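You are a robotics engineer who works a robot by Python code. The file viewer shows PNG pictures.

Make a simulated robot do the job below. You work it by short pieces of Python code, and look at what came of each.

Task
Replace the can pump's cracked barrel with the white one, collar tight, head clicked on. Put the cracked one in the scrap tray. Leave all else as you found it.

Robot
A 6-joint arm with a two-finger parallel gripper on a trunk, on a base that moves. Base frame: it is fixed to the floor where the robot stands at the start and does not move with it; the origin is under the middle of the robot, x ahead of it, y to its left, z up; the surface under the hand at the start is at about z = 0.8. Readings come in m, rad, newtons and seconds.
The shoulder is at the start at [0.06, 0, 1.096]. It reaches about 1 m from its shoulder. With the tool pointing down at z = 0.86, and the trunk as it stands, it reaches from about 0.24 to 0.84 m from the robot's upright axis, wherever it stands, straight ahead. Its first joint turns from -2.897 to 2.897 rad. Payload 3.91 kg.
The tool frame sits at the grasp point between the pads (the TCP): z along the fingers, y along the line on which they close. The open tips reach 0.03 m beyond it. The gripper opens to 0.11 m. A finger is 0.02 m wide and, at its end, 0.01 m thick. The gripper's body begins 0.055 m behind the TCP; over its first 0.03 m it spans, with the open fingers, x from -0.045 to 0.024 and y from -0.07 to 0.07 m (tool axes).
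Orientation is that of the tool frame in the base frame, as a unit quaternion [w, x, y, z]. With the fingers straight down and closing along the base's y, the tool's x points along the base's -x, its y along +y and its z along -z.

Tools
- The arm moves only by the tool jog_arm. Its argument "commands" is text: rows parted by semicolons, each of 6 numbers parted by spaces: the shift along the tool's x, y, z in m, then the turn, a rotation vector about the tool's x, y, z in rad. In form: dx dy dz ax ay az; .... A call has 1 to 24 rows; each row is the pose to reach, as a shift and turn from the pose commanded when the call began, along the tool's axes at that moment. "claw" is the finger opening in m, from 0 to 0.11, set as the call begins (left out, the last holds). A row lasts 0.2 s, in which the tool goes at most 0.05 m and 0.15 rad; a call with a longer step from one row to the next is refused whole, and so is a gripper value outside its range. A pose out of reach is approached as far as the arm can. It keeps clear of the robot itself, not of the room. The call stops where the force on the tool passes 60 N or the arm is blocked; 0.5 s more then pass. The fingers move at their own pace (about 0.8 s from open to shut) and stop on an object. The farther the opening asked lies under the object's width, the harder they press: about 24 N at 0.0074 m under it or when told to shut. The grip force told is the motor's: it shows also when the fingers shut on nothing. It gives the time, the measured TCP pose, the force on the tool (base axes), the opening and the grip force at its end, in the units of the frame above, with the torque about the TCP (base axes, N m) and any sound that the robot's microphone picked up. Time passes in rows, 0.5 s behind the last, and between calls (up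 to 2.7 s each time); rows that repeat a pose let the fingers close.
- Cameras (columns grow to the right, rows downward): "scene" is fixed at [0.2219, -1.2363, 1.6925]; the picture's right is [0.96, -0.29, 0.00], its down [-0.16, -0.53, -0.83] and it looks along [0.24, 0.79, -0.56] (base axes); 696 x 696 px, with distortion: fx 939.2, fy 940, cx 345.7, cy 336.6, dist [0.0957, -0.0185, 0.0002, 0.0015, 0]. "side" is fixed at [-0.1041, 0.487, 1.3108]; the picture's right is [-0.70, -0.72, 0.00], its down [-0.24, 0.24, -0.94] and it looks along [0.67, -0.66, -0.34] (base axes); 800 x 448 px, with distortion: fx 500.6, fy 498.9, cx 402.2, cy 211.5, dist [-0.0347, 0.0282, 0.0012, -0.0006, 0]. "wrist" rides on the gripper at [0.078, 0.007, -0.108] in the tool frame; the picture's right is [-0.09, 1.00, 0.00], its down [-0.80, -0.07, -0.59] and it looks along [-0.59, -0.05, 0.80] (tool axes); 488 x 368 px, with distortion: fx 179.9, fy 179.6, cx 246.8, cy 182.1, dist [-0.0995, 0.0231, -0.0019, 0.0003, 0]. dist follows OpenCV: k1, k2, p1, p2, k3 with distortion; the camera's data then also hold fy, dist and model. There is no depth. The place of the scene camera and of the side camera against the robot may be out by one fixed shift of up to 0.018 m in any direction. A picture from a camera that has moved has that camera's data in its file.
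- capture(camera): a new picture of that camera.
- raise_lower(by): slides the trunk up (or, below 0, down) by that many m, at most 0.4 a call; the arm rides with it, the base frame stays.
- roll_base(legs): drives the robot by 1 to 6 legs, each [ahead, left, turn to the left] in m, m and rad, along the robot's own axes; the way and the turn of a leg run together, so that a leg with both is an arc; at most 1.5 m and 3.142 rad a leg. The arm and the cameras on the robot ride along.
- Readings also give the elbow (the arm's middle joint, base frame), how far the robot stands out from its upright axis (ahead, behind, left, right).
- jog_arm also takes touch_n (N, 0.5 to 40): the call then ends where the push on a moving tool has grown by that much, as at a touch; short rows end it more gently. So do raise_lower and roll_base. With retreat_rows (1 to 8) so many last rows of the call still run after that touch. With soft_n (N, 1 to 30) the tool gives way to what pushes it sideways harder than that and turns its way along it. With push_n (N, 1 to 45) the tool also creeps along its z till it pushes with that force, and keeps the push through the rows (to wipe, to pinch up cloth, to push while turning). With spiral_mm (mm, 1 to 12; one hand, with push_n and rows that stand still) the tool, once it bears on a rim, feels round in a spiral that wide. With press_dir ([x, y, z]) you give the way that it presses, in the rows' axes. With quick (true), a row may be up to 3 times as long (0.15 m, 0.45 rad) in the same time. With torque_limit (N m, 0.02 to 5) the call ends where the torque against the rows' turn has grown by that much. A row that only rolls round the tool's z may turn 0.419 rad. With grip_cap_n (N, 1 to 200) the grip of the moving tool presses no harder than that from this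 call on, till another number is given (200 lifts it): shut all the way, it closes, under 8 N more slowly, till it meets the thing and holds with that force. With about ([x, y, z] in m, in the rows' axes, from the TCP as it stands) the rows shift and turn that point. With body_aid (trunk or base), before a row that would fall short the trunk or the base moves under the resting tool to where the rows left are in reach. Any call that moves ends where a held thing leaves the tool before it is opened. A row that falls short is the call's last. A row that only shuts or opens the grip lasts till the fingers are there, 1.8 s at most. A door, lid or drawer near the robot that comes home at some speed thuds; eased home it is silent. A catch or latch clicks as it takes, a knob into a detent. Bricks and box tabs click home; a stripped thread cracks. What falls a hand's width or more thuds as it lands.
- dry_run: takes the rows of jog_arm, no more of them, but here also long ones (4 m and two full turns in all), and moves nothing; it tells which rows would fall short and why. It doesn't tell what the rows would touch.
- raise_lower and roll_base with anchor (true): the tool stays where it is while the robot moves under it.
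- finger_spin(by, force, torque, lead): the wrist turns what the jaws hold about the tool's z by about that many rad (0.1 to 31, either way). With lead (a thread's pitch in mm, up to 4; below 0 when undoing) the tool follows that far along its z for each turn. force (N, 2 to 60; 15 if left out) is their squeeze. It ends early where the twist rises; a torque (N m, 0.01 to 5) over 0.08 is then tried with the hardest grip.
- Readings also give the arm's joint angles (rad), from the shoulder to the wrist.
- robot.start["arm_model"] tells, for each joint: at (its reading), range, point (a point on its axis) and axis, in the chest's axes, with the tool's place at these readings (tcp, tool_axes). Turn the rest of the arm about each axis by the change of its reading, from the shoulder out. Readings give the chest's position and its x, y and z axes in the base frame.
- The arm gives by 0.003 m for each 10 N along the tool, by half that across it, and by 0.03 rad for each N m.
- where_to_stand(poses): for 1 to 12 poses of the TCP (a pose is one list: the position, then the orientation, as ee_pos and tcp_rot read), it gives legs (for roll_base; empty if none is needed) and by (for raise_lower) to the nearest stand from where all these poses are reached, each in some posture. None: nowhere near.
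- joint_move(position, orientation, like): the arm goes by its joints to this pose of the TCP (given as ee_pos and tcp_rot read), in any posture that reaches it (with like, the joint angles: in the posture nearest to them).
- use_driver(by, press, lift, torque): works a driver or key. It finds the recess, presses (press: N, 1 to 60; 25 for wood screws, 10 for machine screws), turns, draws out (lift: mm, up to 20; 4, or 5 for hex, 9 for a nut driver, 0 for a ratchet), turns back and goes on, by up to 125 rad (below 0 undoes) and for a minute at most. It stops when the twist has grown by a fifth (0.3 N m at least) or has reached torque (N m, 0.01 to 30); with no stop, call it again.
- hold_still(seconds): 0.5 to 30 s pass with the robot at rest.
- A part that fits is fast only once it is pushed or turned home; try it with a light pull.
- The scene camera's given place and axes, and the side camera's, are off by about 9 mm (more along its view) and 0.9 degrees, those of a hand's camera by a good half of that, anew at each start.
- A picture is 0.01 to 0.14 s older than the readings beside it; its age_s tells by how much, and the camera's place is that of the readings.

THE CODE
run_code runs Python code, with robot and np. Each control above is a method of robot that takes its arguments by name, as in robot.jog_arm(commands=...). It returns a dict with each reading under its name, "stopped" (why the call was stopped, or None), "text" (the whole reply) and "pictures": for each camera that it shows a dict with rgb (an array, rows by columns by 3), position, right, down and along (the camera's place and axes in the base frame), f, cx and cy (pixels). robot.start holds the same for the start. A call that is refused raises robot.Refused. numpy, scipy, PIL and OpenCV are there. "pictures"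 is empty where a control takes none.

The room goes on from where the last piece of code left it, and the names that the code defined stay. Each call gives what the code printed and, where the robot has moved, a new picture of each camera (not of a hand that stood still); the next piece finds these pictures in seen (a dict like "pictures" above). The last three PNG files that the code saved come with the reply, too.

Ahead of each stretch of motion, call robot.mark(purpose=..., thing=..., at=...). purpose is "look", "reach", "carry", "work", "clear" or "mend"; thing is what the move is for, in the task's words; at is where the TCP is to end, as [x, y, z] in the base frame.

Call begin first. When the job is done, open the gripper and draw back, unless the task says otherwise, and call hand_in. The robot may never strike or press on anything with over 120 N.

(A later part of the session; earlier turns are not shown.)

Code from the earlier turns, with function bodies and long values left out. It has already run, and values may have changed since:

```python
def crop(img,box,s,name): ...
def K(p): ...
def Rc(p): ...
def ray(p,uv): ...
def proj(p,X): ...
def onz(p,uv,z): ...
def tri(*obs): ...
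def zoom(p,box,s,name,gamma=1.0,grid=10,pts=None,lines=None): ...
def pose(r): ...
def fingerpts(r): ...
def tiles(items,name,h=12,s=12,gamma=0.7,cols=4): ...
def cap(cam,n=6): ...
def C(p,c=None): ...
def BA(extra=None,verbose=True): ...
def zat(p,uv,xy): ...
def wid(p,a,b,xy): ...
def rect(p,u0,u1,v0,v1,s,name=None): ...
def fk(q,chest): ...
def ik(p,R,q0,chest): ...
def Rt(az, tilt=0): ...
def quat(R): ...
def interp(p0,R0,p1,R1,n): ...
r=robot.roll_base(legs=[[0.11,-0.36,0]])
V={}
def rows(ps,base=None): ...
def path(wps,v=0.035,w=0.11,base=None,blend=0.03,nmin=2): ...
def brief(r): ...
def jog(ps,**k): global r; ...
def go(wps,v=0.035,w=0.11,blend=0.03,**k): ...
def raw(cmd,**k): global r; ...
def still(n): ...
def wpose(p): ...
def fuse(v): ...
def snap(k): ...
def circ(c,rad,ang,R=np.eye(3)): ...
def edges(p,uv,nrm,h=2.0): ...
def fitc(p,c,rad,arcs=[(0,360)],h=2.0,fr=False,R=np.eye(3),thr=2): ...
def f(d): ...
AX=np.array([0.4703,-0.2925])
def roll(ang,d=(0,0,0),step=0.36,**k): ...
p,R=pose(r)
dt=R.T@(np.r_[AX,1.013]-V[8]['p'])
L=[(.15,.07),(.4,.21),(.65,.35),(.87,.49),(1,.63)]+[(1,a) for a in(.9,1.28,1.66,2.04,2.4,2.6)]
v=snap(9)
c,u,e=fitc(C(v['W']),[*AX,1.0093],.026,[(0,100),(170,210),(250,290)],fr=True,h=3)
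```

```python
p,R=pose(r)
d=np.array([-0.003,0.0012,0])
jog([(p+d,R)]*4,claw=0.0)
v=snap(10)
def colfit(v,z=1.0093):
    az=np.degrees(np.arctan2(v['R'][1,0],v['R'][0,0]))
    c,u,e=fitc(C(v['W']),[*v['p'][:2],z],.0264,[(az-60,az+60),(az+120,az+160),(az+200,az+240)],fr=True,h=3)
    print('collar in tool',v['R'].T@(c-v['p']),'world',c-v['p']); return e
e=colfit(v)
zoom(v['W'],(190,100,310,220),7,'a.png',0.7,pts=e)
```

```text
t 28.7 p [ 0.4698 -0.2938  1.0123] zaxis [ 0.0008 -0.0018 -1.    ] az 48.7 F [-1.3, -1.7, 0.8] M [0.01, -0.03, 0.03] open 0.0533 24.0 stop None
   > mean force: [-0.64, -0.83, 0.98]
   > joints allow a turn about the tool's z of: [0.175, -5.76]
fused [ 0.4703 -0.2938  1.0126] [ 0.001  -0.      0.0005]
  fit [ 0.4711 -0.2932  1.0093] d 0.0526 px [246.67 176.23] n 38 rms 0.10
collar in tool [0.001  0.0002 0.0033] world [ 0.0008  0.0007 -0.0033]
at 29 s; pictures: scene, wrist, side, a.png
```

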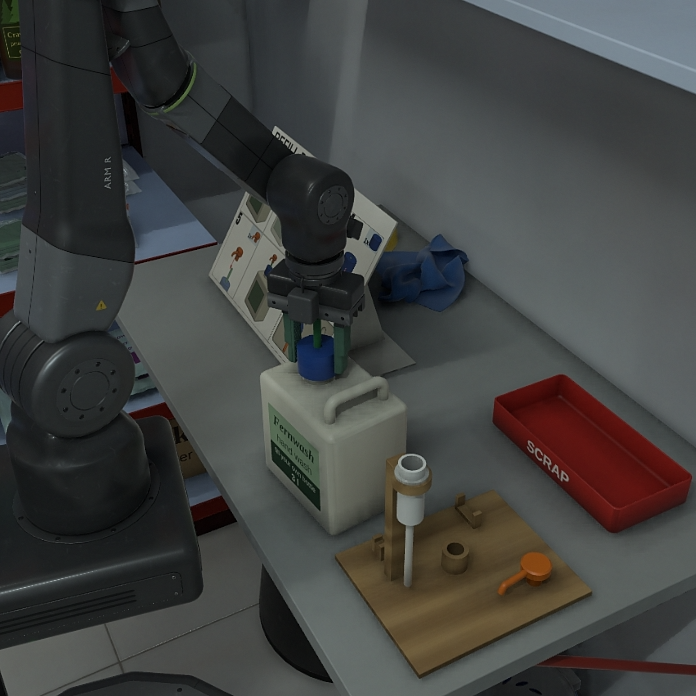

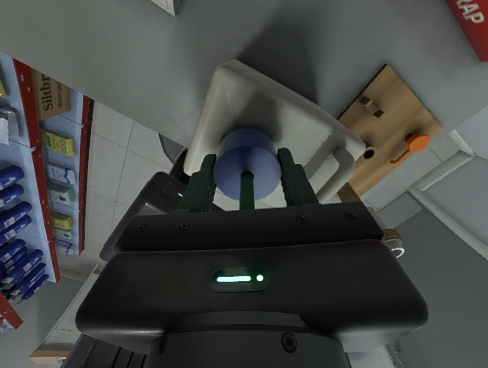

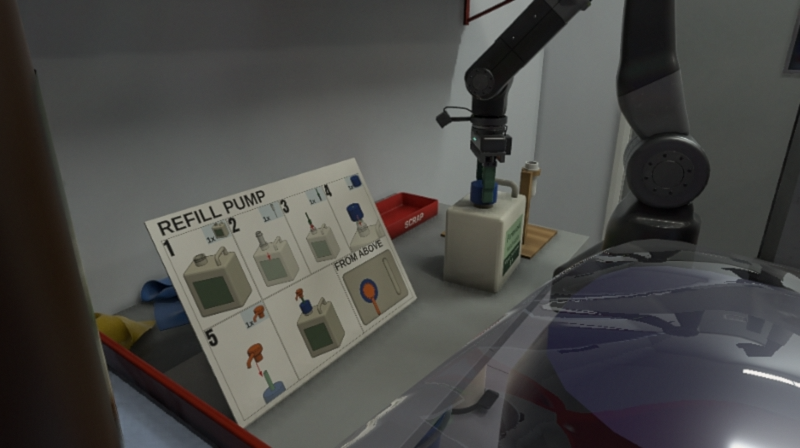

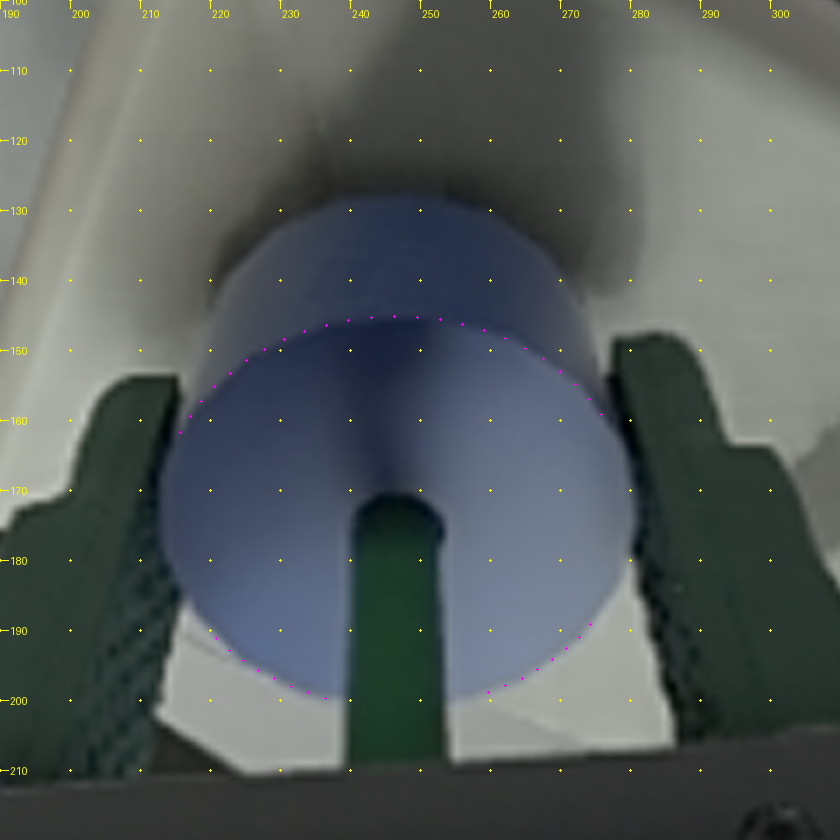

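```python
robot.mark(purpose='work',thing='collar',at=[*AX,1.018])
raw('; '.join('0 0 0 0 0 %.3f'%-a for a in(.02,.05,.1,.17,.25)))
v=snap(11)
e=colfit(v)
def diffim(a,b,box,s,name):
    q=dict(a);q['rgb']=np.clip(128+3*(a['rgb']-b['rgb']),0,255);zoom(q,box,s,name,1,grid=20)
diffim(V[11]['S'],V[10]['S'],(240,290,440,550),4,'b.png')
diffim(V[11]['W'],V[10]['W'],(190,100,310,220),7,'c.png')
```

```text
t 30.1 p [ 0.47   -0.2939  1.0124] zaxis [ 0.0011 -0.0017 -1.    ] az 63.3 F [0.3, -0.1, 1.9] M [-0.17, 0.0, -0.04] open 0.0533 23.8 stop None
   > joints allow a turn about the tool's z of: [0.524, -5.411]
fused [ 0.4705 -0.2941  1.0127] [ 0.001  -0.0005  0.0006]
  fit [ 0.471  -0.2933  1.0093] d 0.0527 px [246.58 176.2 ] n 35 rms 0.11
collar in tool [0.001  0.0001 0.0034] world [ 0.0005  0.0008 -0.0034]
at 30 s; pictures: scene, wrist, side, b.png, c.png
```

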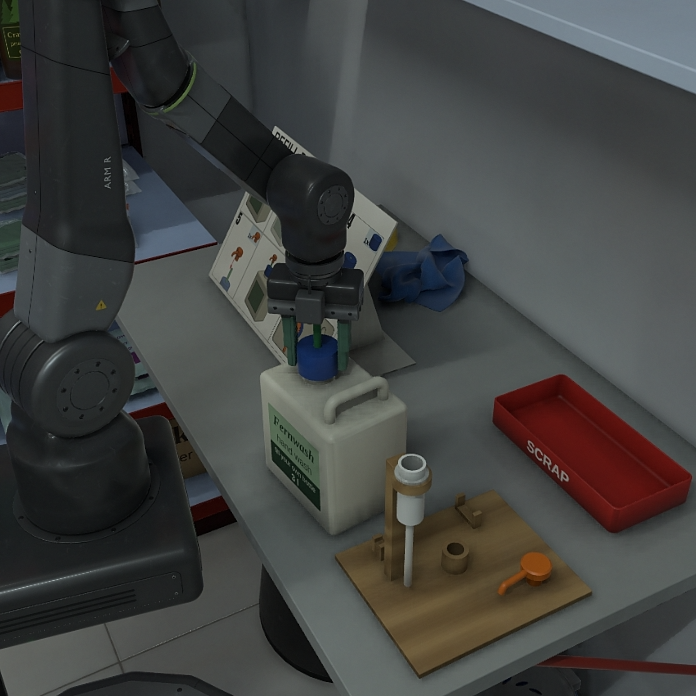

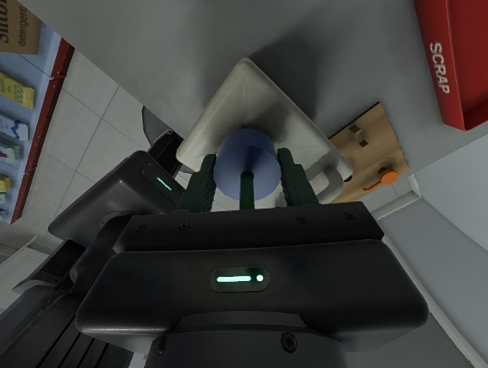

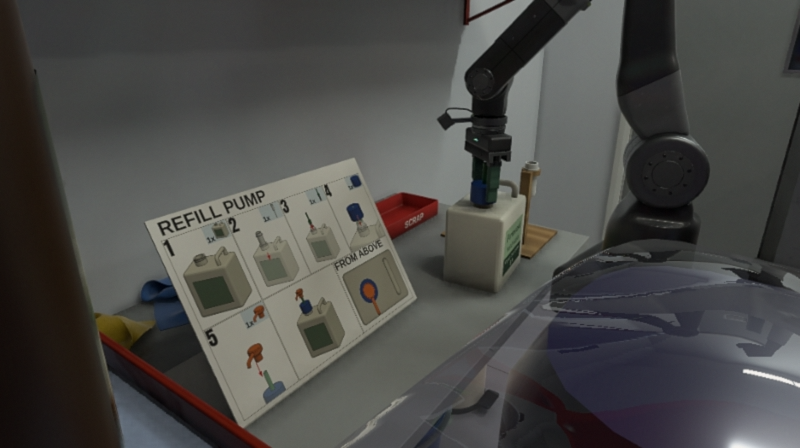

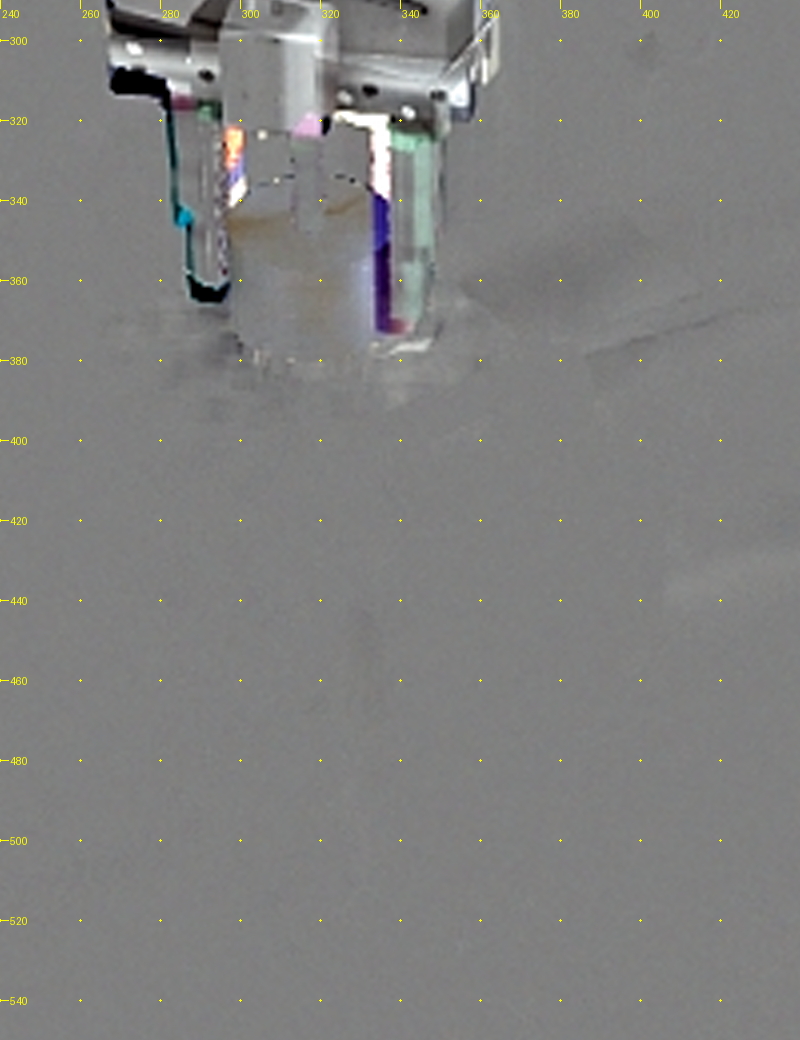

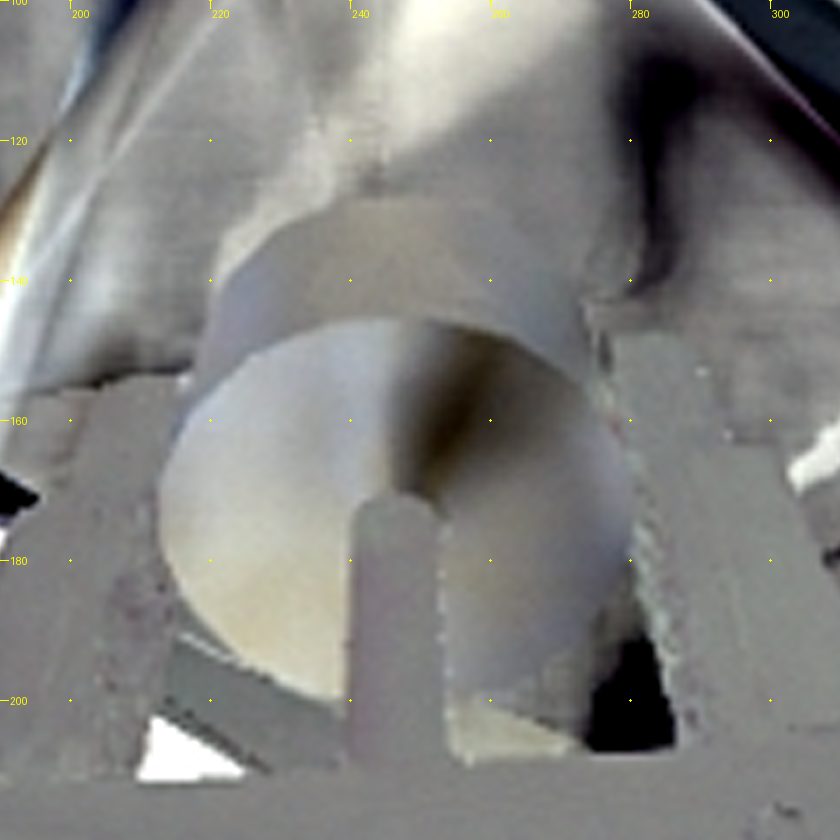

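```python
def screw(ang,pitch=0.0033,step=0.33,tail=0,**k):
    n=max(2,int(np.ceil(abs(ang)/step+1.5))); sp=np.ones(n)
    if n>=4: sp[[0,-1]]=.45; sp[[1,-2]]=.8
    u=np.r_[np.cumsum(sp)/sp.sum(),np.ones(tail)]
    return raw('; '.join('0 0 %.5f 0 0 %.5f'%(pitch*ang*a/2/np.pi,ang*a) for a in u),**k)
try: screw(-5.3,about=[0.0007,0,0],tail=1)
except robot.Refused as ex:
    print(ex)
    screw(-5.3,tail=1)
v=snap(12)
e=colfit(v,v['p'][2]-0.0034)
diffim(V[12]['S'],V[8]['S'],(240,290,440,550),4,'b.png')
zoom(v['S'],(265,300,365,400),8,'a.png',0.7)
```

```text
t 34.0 p [ 0.4705 -0.2918  1.0166] zaxis [ 0.002   0.0001 -1.    ] az 6.9 F [-0.3, -1.3, 1.0] M [0.04, -0.03, -0.02] open 0.0533 23.5 stop None
   > joints allow a turn about the tool's z of: [5.76, -0.175]
fused [ 0.4702 -0.2921  1.0167] [-0.0005 -0.0005  0.0002]
  fit [ 0.4711 -0.2922  1.0133] d 0.0528 px [246.77 176.29] n 35 rms 0.12
collar in tool [0.0009 0.0002 0.0034] world [ 0.0009 -0.0001 -0.0034]
at 34 s; pictures: scene, wrist, side, b.png, a.png
```

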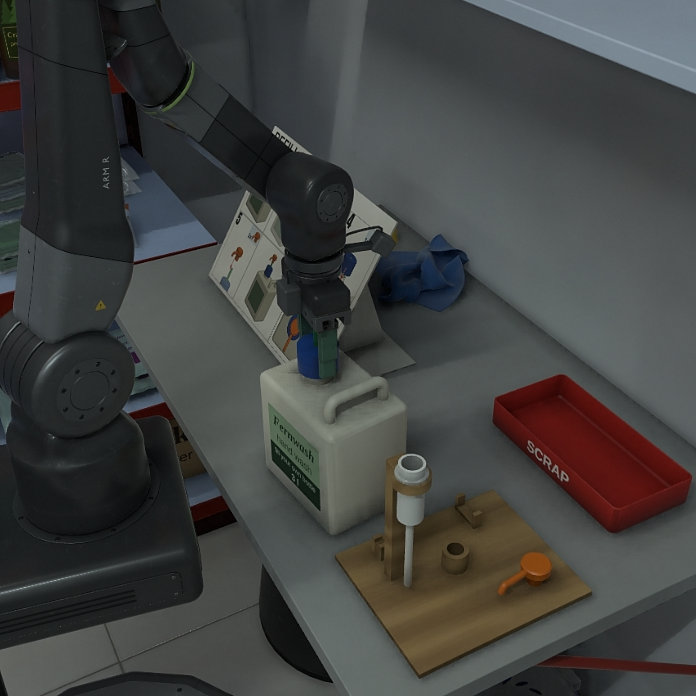

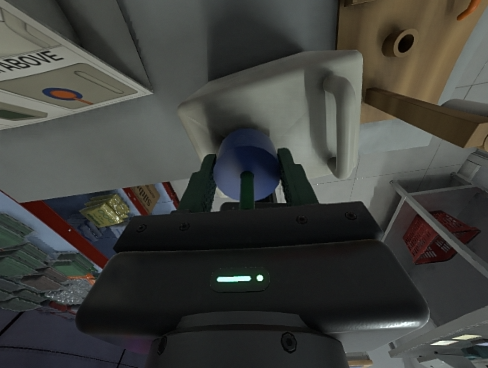

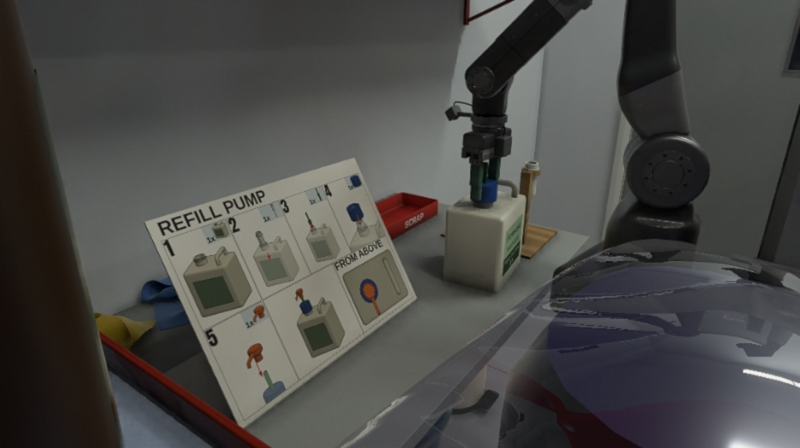

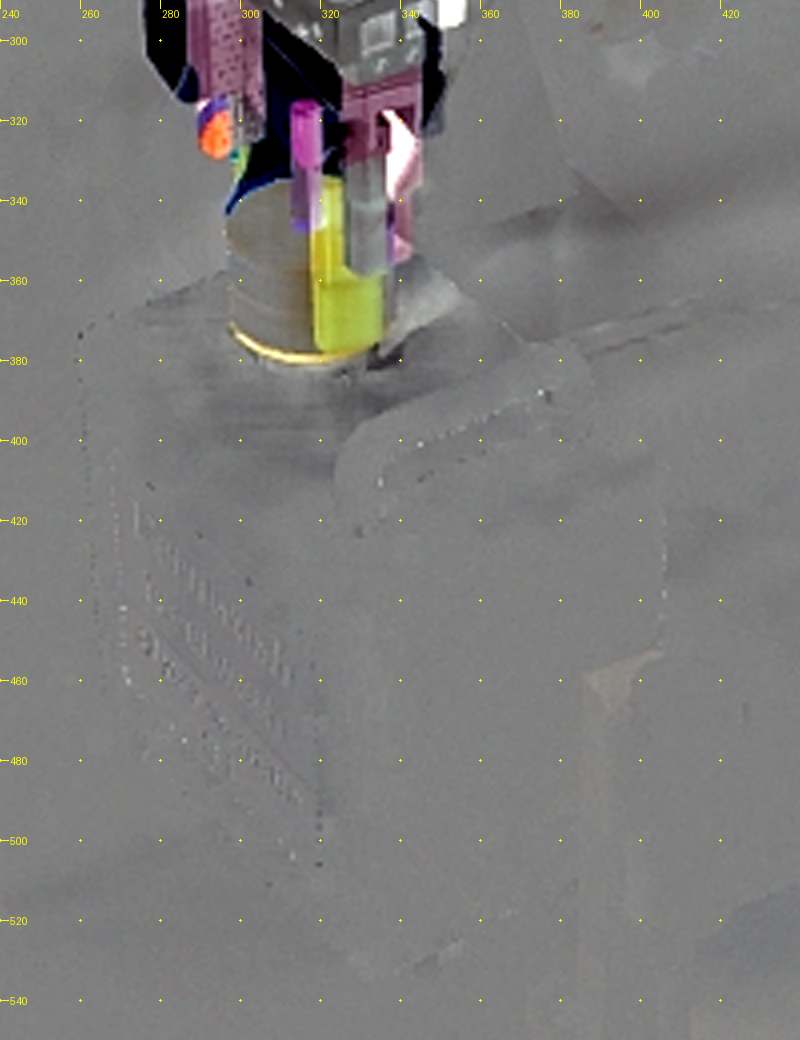

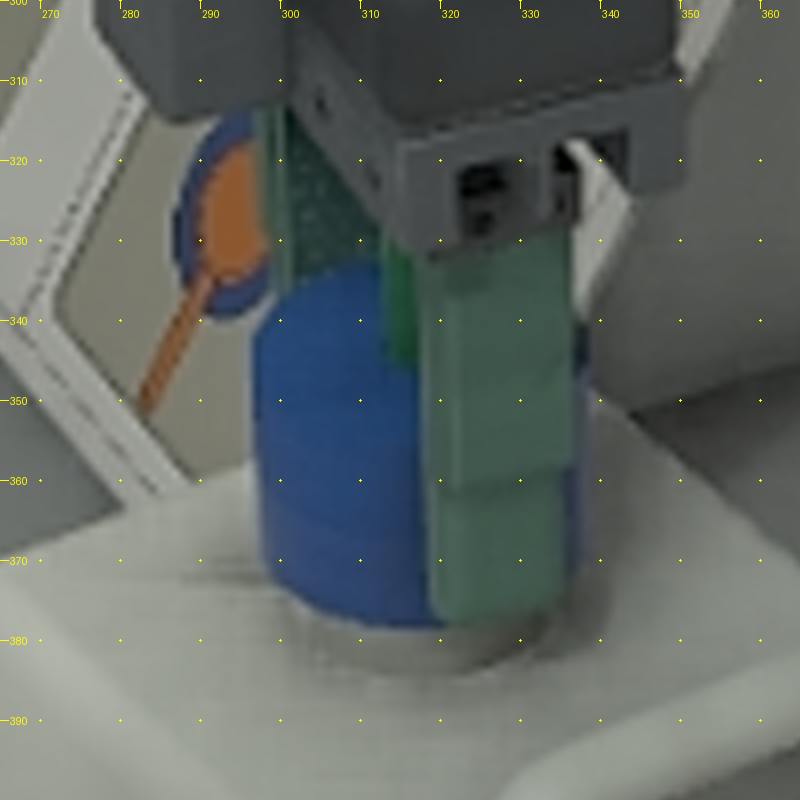

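```python
raw('0 0 -0.001 0 0 0; 0 0 -0.002 0 0 0; 0 0 -0.003 0 0 0',touch_n=4)
v=snap(13)
diffim(V[13]['S'],V[12]['S'],(240,290,440,550),3,'b.png')
```

```text
t 35.1 p [ 0.4705 -0.2918  1.0166] zaxis [ 0.002   0.0001 -1.    ] az 6.8 F [-1.5, -0.8, 0.3] M [0.04, -0.01, 0.04] open 0.0533 23.8 stop stopped in row 3: the force on the tool changed by as much as was asked; the commanded pose now lies on the row's line, as far along as the tool got
   > joints allow a turn about the tool's z of: [5.76, -0.175]
   > stopped in row 3: the force on the tool changed by as much as was asked; the commanded pose now lies on the row's line, as far along as the tool got
fused [ 0.4702 -0.2921  1.0167] [-0.0005 -0.0005  0.0002]
at 35 s; pictures: scene, wrist, side, b.png
```

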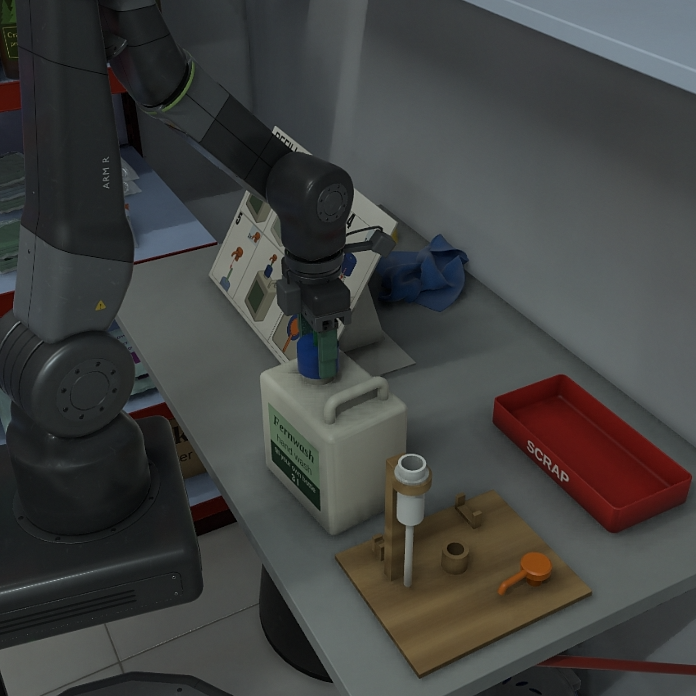

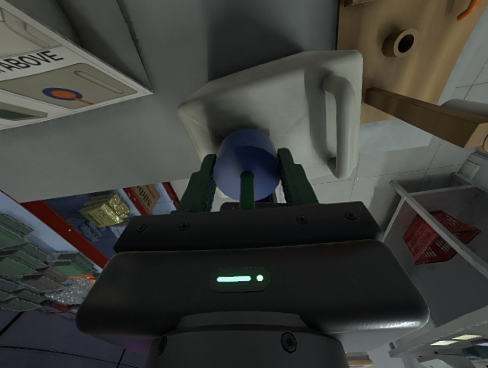

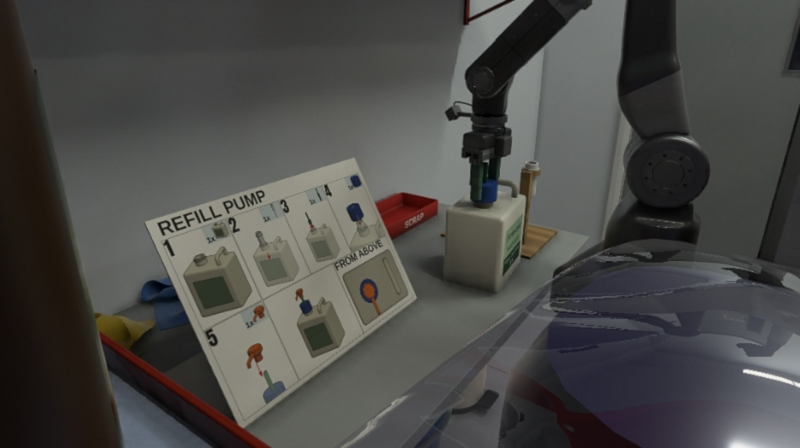

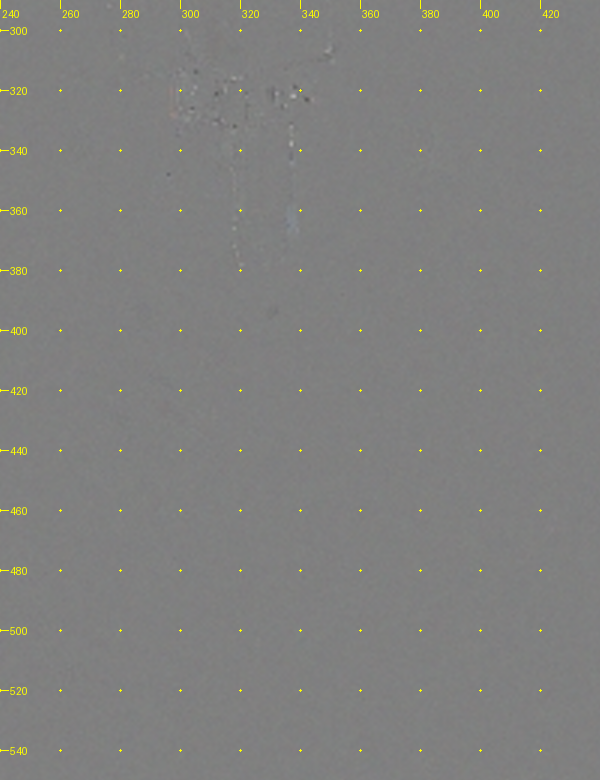

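```python
raw(still(1),claw=0.066)
screw(5.6,pitch=0,step=0.38)
raw(still(1),claw=0.0)
v=snap(14); e=colfit(v,v['p'][2]-0.0034)
screw(-2.7,pitch=0.0075,tail=2)
v=snap(15); e=colfit(v,v['p'][2]-0.0034)
def colz(v,z0):
    Sc=C(v['S']);c,u,e=fitc(Sc,[0.471,-0.2927,z0],.0264,[(190,255)],h=2.5)
    ang=np.arange(215,255,4.);uv=proj(Sc,circ([0.471,-0.2927,z0],.0264,ang));ee,w=edges(Sc,uv,np.tile([0,1.],(len(ang),1)),3)
    return z0-np.median(ee[:,1]-uv[:,1])/((proj(Sc,[.471,-.3,z0])-proj(Sc,[.471,-.3,z0+.001]))[0,1]*1000)
print([colz(V[k],z) for k,z in((8,.974),(13,.977),(15,.979))])
zoom(v['S'],(265,300,365,400),8,'a.png',0.7)
```

```text
t 35.9 p [ 0.4701 -0.2936  1.0162] zaxis [ 0.002   0.0001 -1.    ] az 6.8 F [-0.3, 0.3, 0.0] M [-0.01, -0.01, -0.02] open 0.0655 0.1 stop None
   > mean force: [-0.66, -0.14, 0.35]
   > joints allow a turn about the tool's z of: [5.76, -0.175]
t 40.0 p [ 0.4689 -0.2929  1.016 ] zaxis [ 0.0018  0.0008 -1.    ] az 46.1 F [0.4, 0.7, -0.3] M [-0.05, -0.01, 0.0] open 0.0655 0.1 stop None
   > joints allow a turn about the tool's z of: [0.175, -5.76]
t 41.1 p [ 0.4698 -0.293   1.0159] zaxis [ 0.0052 -0.0021 -1.    ] az 46.0 F [1.8, -1.9, 0.7] M [-0.03, -0.03, -0.03] open 0.0528 24.3 stop None
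   > mean force: [0.86, -0.93, -0.04]
   > joints allow a turn about the tool's z of: [0.175, -5.76]
fused [ 0.4704 -0.2934  1.0158] [ 0.0012 -0.0008 -0.0003]
  fit [ 0.4709 -0.2931  1.0124] d 0.0528 px [246.7 176.6] n 40 rms 0.11
collar in tool [0.0006 0.0001 0.0034] world [ 0.0005  0.0003 -0.0034]
t 43.6 p [ 0.471  -0.2919  1.0168] zaxis [ 0.0013  0.0043 -1.    ] az 200.6 F [4.7, -4.1, -5.1] M [0.19, -0.11, -0.01] open 0.0528 23.8 stop None
   > mean force: [4.39, -4.0, -7.03]
   > joints allow a turn about the tool's z of: [2.793, -2.967]
fused [ 0.4708 -0.2927  1.0169] [-0.0004 -0.0016  0.0002]
  fit [ 0.4703 -0.2927  1.0135] d 0.0527 px [246.74 176.65] n 39 rms 0.12
collar in tool [0.0005 0.0002 0.0034] world [-0.0006 -0.     -0.0034]
  fit [ 0.4711 -0.293   0.974 ] d 0.0528 px [318.02 368.18] n 13 rms 0.09
  fit [ 0.4704 -0.2928  0.977 ] d 0.0528 px [317.34 366.29] n 13 rms 0.13
  fit [ 0.4703 -0.2938  0.979 ] d 0.0528 px [317.48 365.48] n 13 rms 0.09
[np.float64(0.9738416576600679), np.float64(0.976684186968568), np.float64(0.9779754953810864)]
at 44 s; pictures: scene, wrist, side, a.png
```

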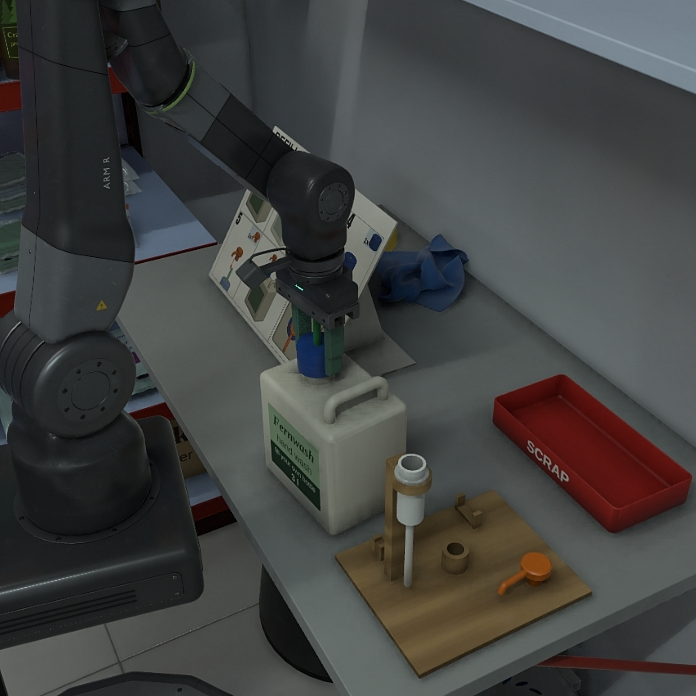

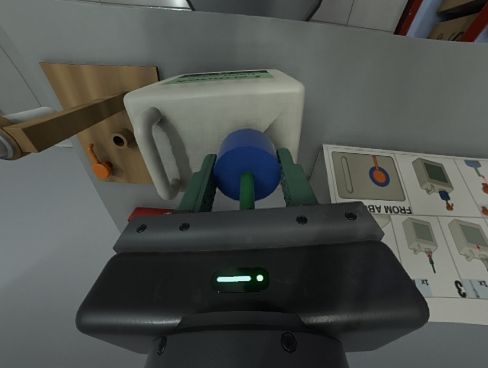

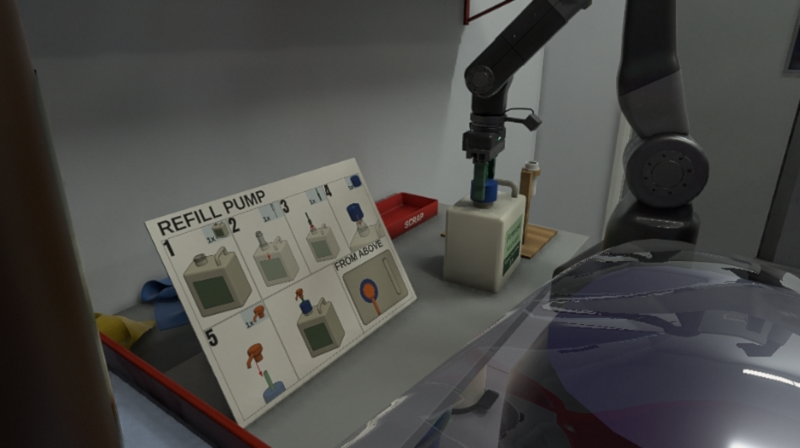

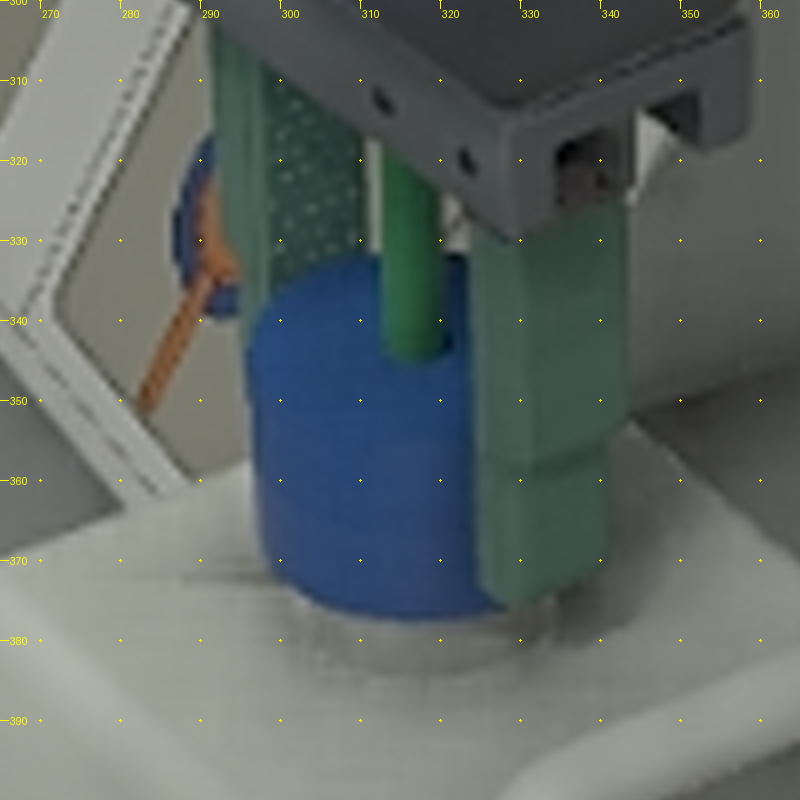

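```python
def screw(ang,pitch=0.003,step=0.33,tail=0,d=(0,0,0),**k):
    p,R=pose(r); dt=R.T@np.array(d,float)+[0,0,pitch*ang/2/np.pi]
    n=max(2,int(np.ceil(abs(ang)/step+1.5))); sp=np.ones(n)
    if n>=4: sp[[0,-1]]=.45; sp[[1,-2]]=.8
    u=np.r_[np.cumsum(sp)/sp.sum(),np.ones(tail)]
    return raw('; '.join('%.5f %.5f %.5f 0 0 %.5f'%(*(dt*a),ang*a) for a in u),**k)
screw(-2.85,pitch=0.002,tail=2,d=(0.0005,-0.0005,0))
v=snap(16); e=colfit(v,v['p'][2]-0.0034)
print(colz(v,.980))
zoom(v['S'],(265,300,365,400),8,'a.png',0.7)
```

```text
t 46.3 p [ 0.4693 -0.293   1.0179] zaxis [ 0.  0. -1.] az 3.9 F [-1.3, 2.2, -9.0] M [0.04, -0.05, 0.03] open 0.0531 24.1 stop None
   > mean force: [-1.29, 1.56, -8.72]
   > joints allow a turn about the tool's z of: [5.76, -0.175]
fused [ 0.4693 -0.2927  1.0183] [-0.      0.0006  0.0007]
  fit [ 0.4698 -0.2927  1.0149] d 0.0530 px [246.59 176.7 ] n 37 rms 0.15
collar in tool [0.0005 0.0001 0.0034] world [ 0.0005 -0.     -0.0034]
  fit [ 0.4706 -0.2936  0.98  ] d 0.0528 px [317.64 364.73] n 12 rms 0.09
0.9792126453817962
at 46 s; pictures: scene, wrist, side, a.png
```

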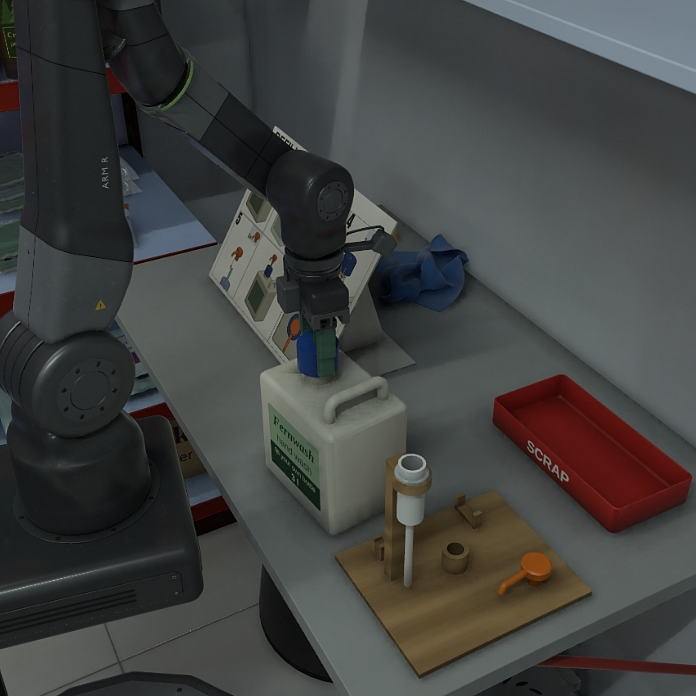

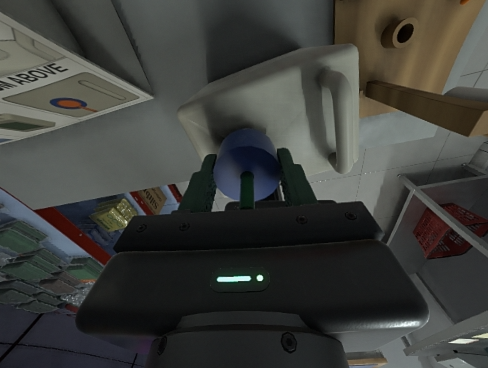

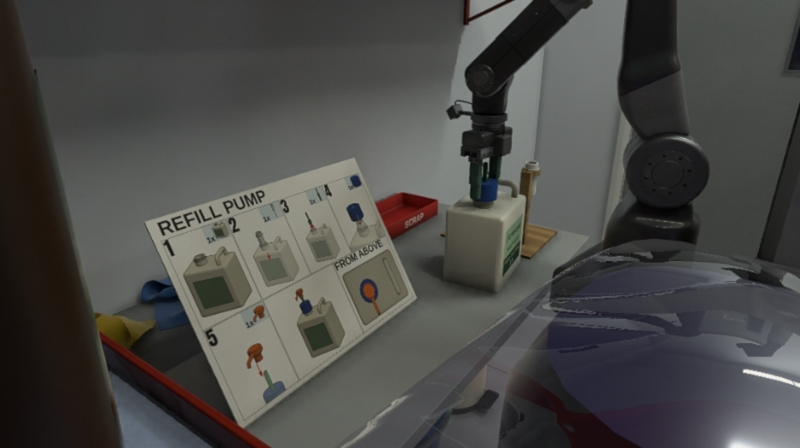

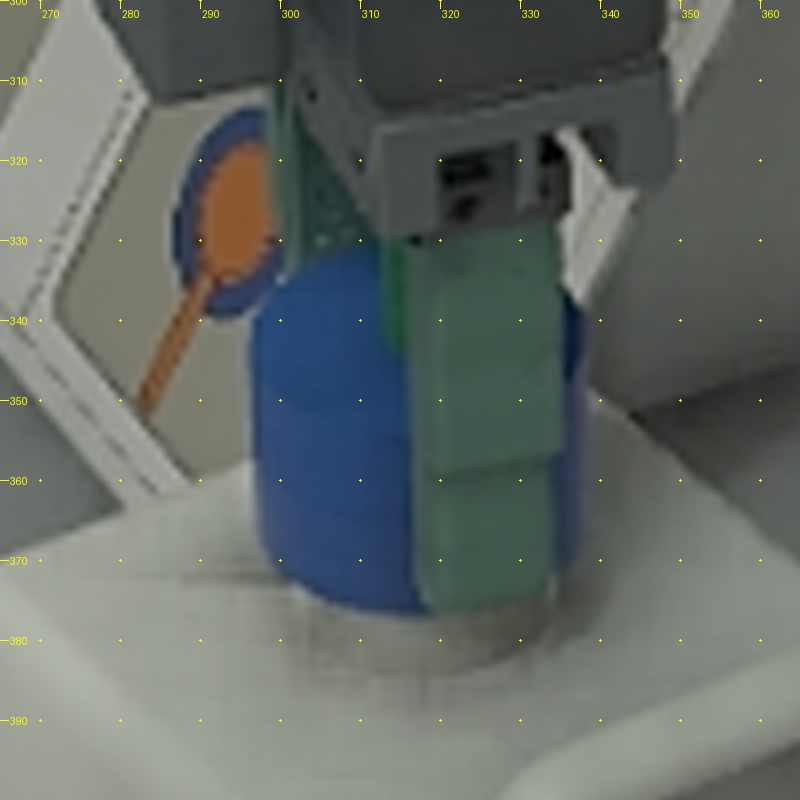

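```python
raw(still(1),claw=0.066)
screw(5.6,pitch=0.0024,step=0.38,d=(0.0004,0,0))
raw(still(1),claw=0.0)
v=snap(17); e=colfit(v,1.0147)
screw(-2.7,pitch=0.0065,tail=2)
v=snap(18); e=colfit(v,v['p'][2]-0.0034)
print(colz(v,.981))
zoom(v['S'],(265,300,365,400),8,'a.png',0.7)
```

```text
t 48.0 p [ 0.4704 -0.2947  1.0181] zaxis [ 0.  0. -1.] az 3.8 F [0.2, 0.9, 0.8] M [-0.03, 0.01, -0.01] open 0.0656 0.1 stop None
   > mean force: [0.0, 0.82, 0.2]
   > joints allow a turn about the tool's z of: [5.76, -0.175]
t 51.8 p [ 0.4691 -0.2926  1.0195] zaxis [ 0.0067 -0.006  -1.    ] az 43.2 F [1.0, -0.6, -0.2] M [-0.01, 0.0, -0.01] open 0.0656 0.2 stop None
   > joints allow a turn about the tool's z of: [0.175, -5.76]
t 53.0 p [ 0.469  -0.2927  1.0191] zaxis [ 0.0033 -0.003  -1.    ] az 43.2 F [-0.8, -1.6, -0.1] M [-0.02, -0.02, -0.02] open 0.0529 24.0 stop None
   > mean force: [-0.83, -0.11, 0.2]
   > joints allow a turn about the tool's z of: [0.175, -5.76]
fused [ 0.4693 -0.2927  1.0193] [ 0.0006 -0.0001  0.0003]
  fit [ 0.4694 -0.2928  1.0147] d 0.0534 px [246.67 176.34] n 38 rms 0.09
collar in tool [0.     0.0001 0.0046] world [ 0.0001 -0.     -0.0046]
t 55.4 p [ 0.472  -0.2918  1.0194] zaxis [ 0.0033  0.0046 -1.    ] az 197.8 F [0.3, 2.0, -4.0] M [0.15, 0.09, 0.0] open 0.0529 24.4 stop None
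   > mean force: [0.43, 2.15, -3.95]
   > joints allow a turn about the tool's z of: [2.793, -3.142]
fused [ 0.472  -0.2923  1.0194] [-0.0001 -0.001  -0.0001]
  fit [ 0.4711 -0.2924  1.016 ] d 0.0528 px [246.66 176.29] n 38 rms 0.10
collar in tool [0.0009 0.0001 0.0034] world [-0.0009 -0.0001 -0.0034]
  fit [ 0.471  -0.2934  0.981 ] d 0.0528 px [317.83 363.95] n 13 rms 0.13
0.9805280226664899
at 55 s; pictures: scene, wrist, side, a.png
```

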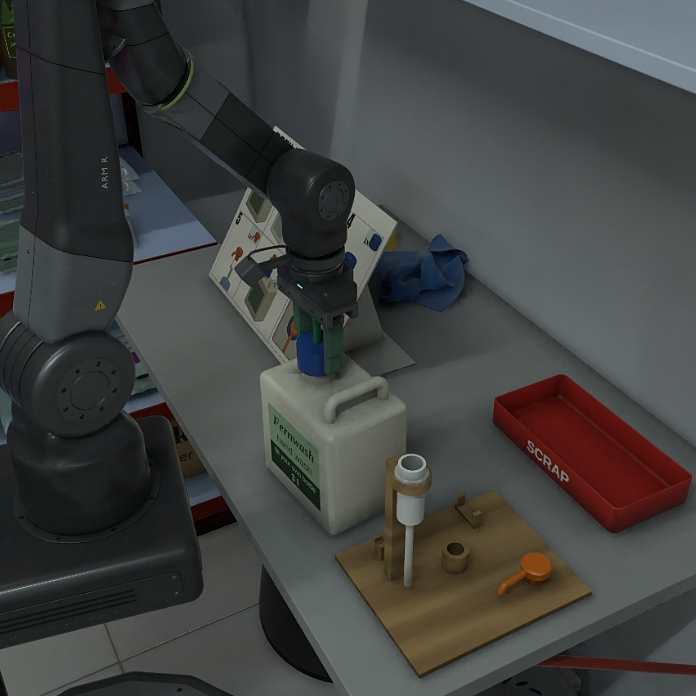

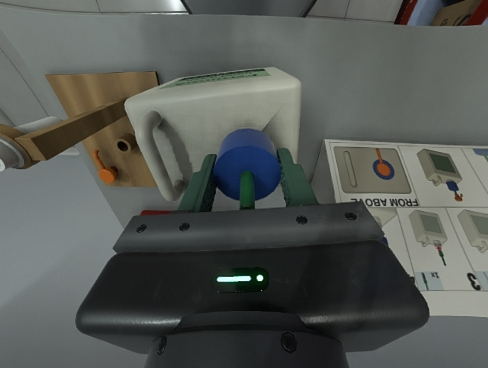

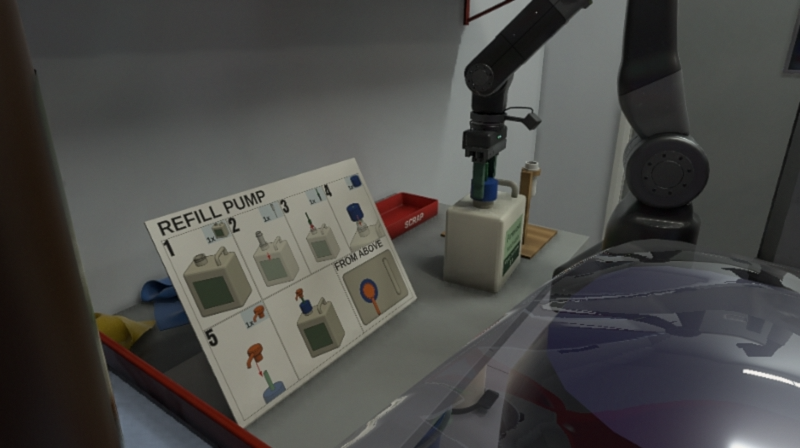

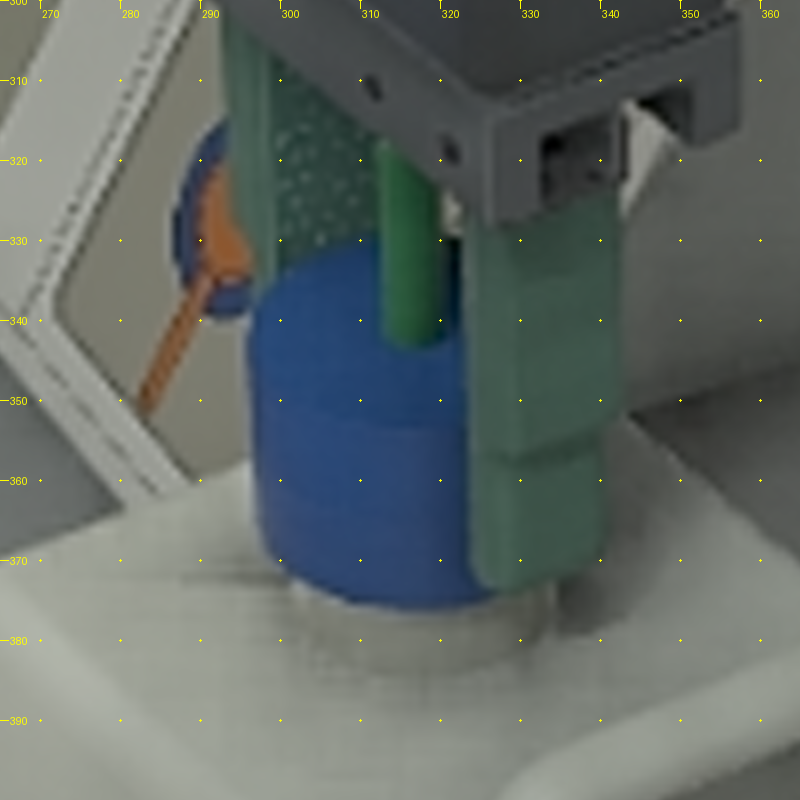

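```python
screw(-2.9,pitch=0.003,tail=2)
v=snap(19); e=colfit(v,v['p'][2]-0.0034)
print(colz(v,.983))
zoom(v['S'],(265,300,365,400),8,'a.png',0.7)
```

```text
t 58.1 p [ 0.47   -0.2926  1.0209] zaxis [-0.002  -0.0001 -1.    ] az 4.2 F [-3.2, 0.4, -6.0] M [0.01, 0.07, -0.01] open 0.0524 23.8 stop None
   > mean force: [-3.48, 0.78, -5.22]
   > joints allow a turn about the tool's z of: [5.76, -0.175]
fused [ 0.4701 -0.2931  1.0199] [ 0.0001 -0.0011 -0.0019]
  fit [ 0.4708 -0.2932  1.0165] d 0.0530 px [246.6 176.4] n 38 rms 0.10
collar in tool [0.0008 0.0001 0.0034] world [ 0.0008 -0.     -0.0034]
  fit [ 0.471  -0.2944  0.983 ] d 0.0528 px [317.99 363.1 ] n 13 rms 0.08
0.9819792688371192
at 58 s; pictures: scene, wrist, side, a.png
```

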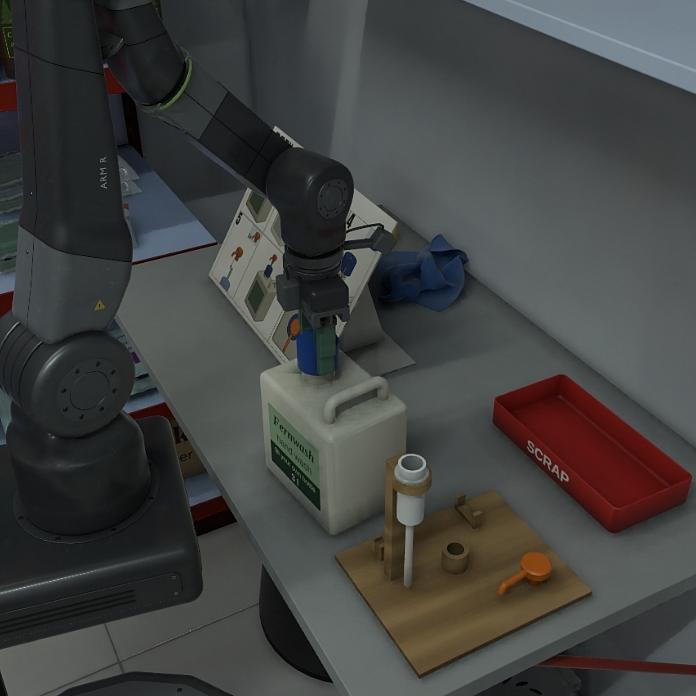

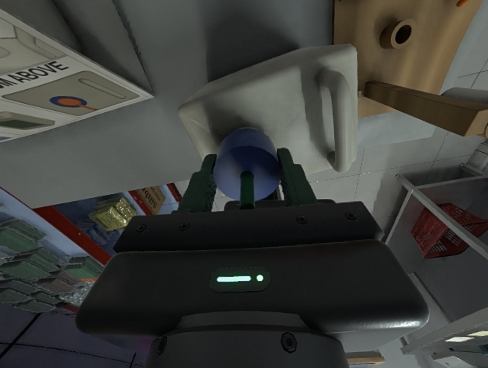

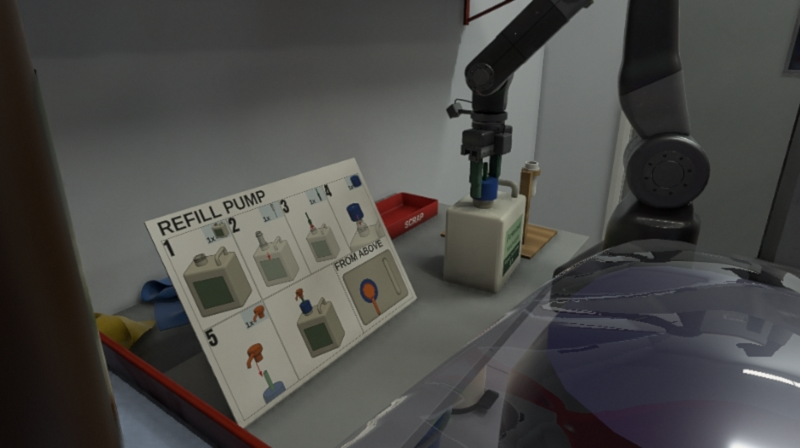

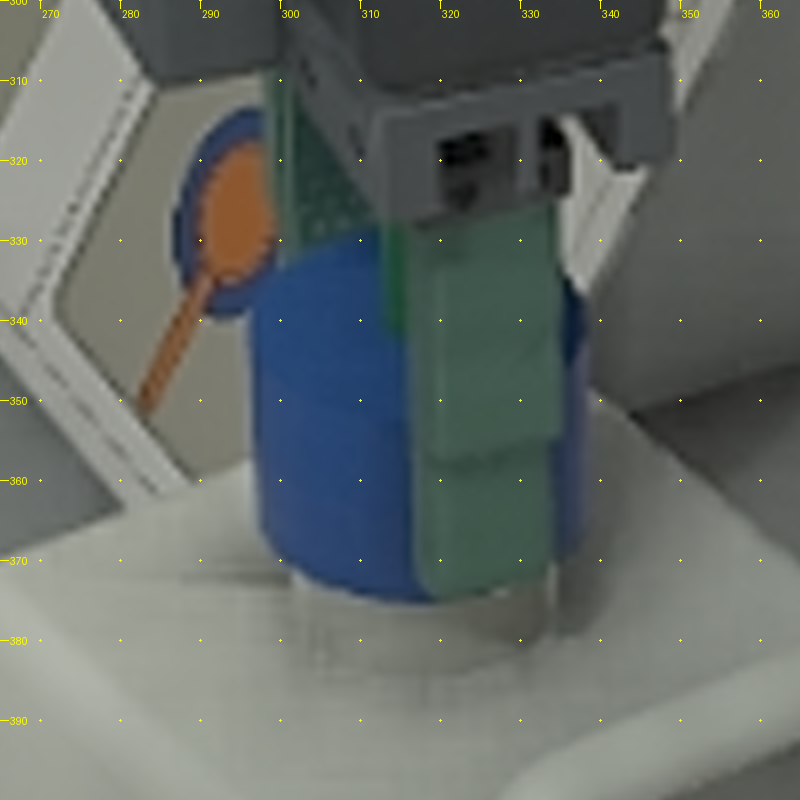

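```python
raw(still(1),claw=0.066)
screw(5.6,pitch=0.0016,step=0.38)
raw(still(1),claw=0.0)
screw(-2.7,pitch=0.007,tail=2)
v=snap(20); e=colfit(v,v['p'][2]-0.0034)
print(colz(v,.984))
zoom(v['S'],(265,300,365,400),8,'a.png',0.7)
```

```text
t 59.3 p [ 0.4696 -0.2913  1.0215] zaxis [-0.0019 -0.0021 -1.    ] az 4.5 F [-0.2, 0.4, 0.5] M [0.03, 0.01, -0.03] open 0.067 0.0 stop None
   > mean force: [-1.04, -0.6, 0.34]
   > joints allow a turn about the tool's z of: [5.76, -0.175]
t 63.4 p [ 0.4717 -0.2923  1.0221] zaxis [ 0.0037  0.0015 -1.    ] az 43.1 F [-0.7, 0.0, 0.9] M [0.01, -0.03, 0.01] open 0.067 0.0 stop None
   > joints allow a turn about the tool's z of: [0.175, -5.76]
t 64.5 p [ 0.4696 -0.2935  1.021 ] zaxis [ 0.0019  0.0007 -1.    ] az 43.1 F [0.0, 3.1, -0.8] M [0.02, -0.05, -0.01] open 0.0536 24.0 stop None
   > mean force: [-0.34, 0.92, 0.24]
   > joints allow a turn about the tool's z of: [0.175, -5.76]
t 67.1 p [ 0.4697 -0.2925  1.0239] zaxis [ 0.0006 -0.004  -1.    ] az 197.8 F [0.2, -0.1, -0.6] M [0.0, 0.03, -0.03] open 0.0536 23.6 stop None
   > mean force: [0.02, -0.15, -0.37]
   > joints allow a turn about the tool's z of: [2.793, -3.142]
fused [ 0.4705 -0.2929  1.0239] [ 0.0015 -0.0009 -0.    ]
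  fit [ 0.4699 -0.2929  1.0205] d 0.0529 px [246.73 176.64] n 38 rms 0.15
collar in tool [0.0005 0.0002 0.0034] world [-0.0006 -0.     -0.0034]
  fit [ 0.4711 -0.2918  0.984 ] d 0.0528 px [317.55 361.32] n 13 rms 0.17
0.984470671484984
at 67 s; pictures: scene, wrist, side, a.png
```

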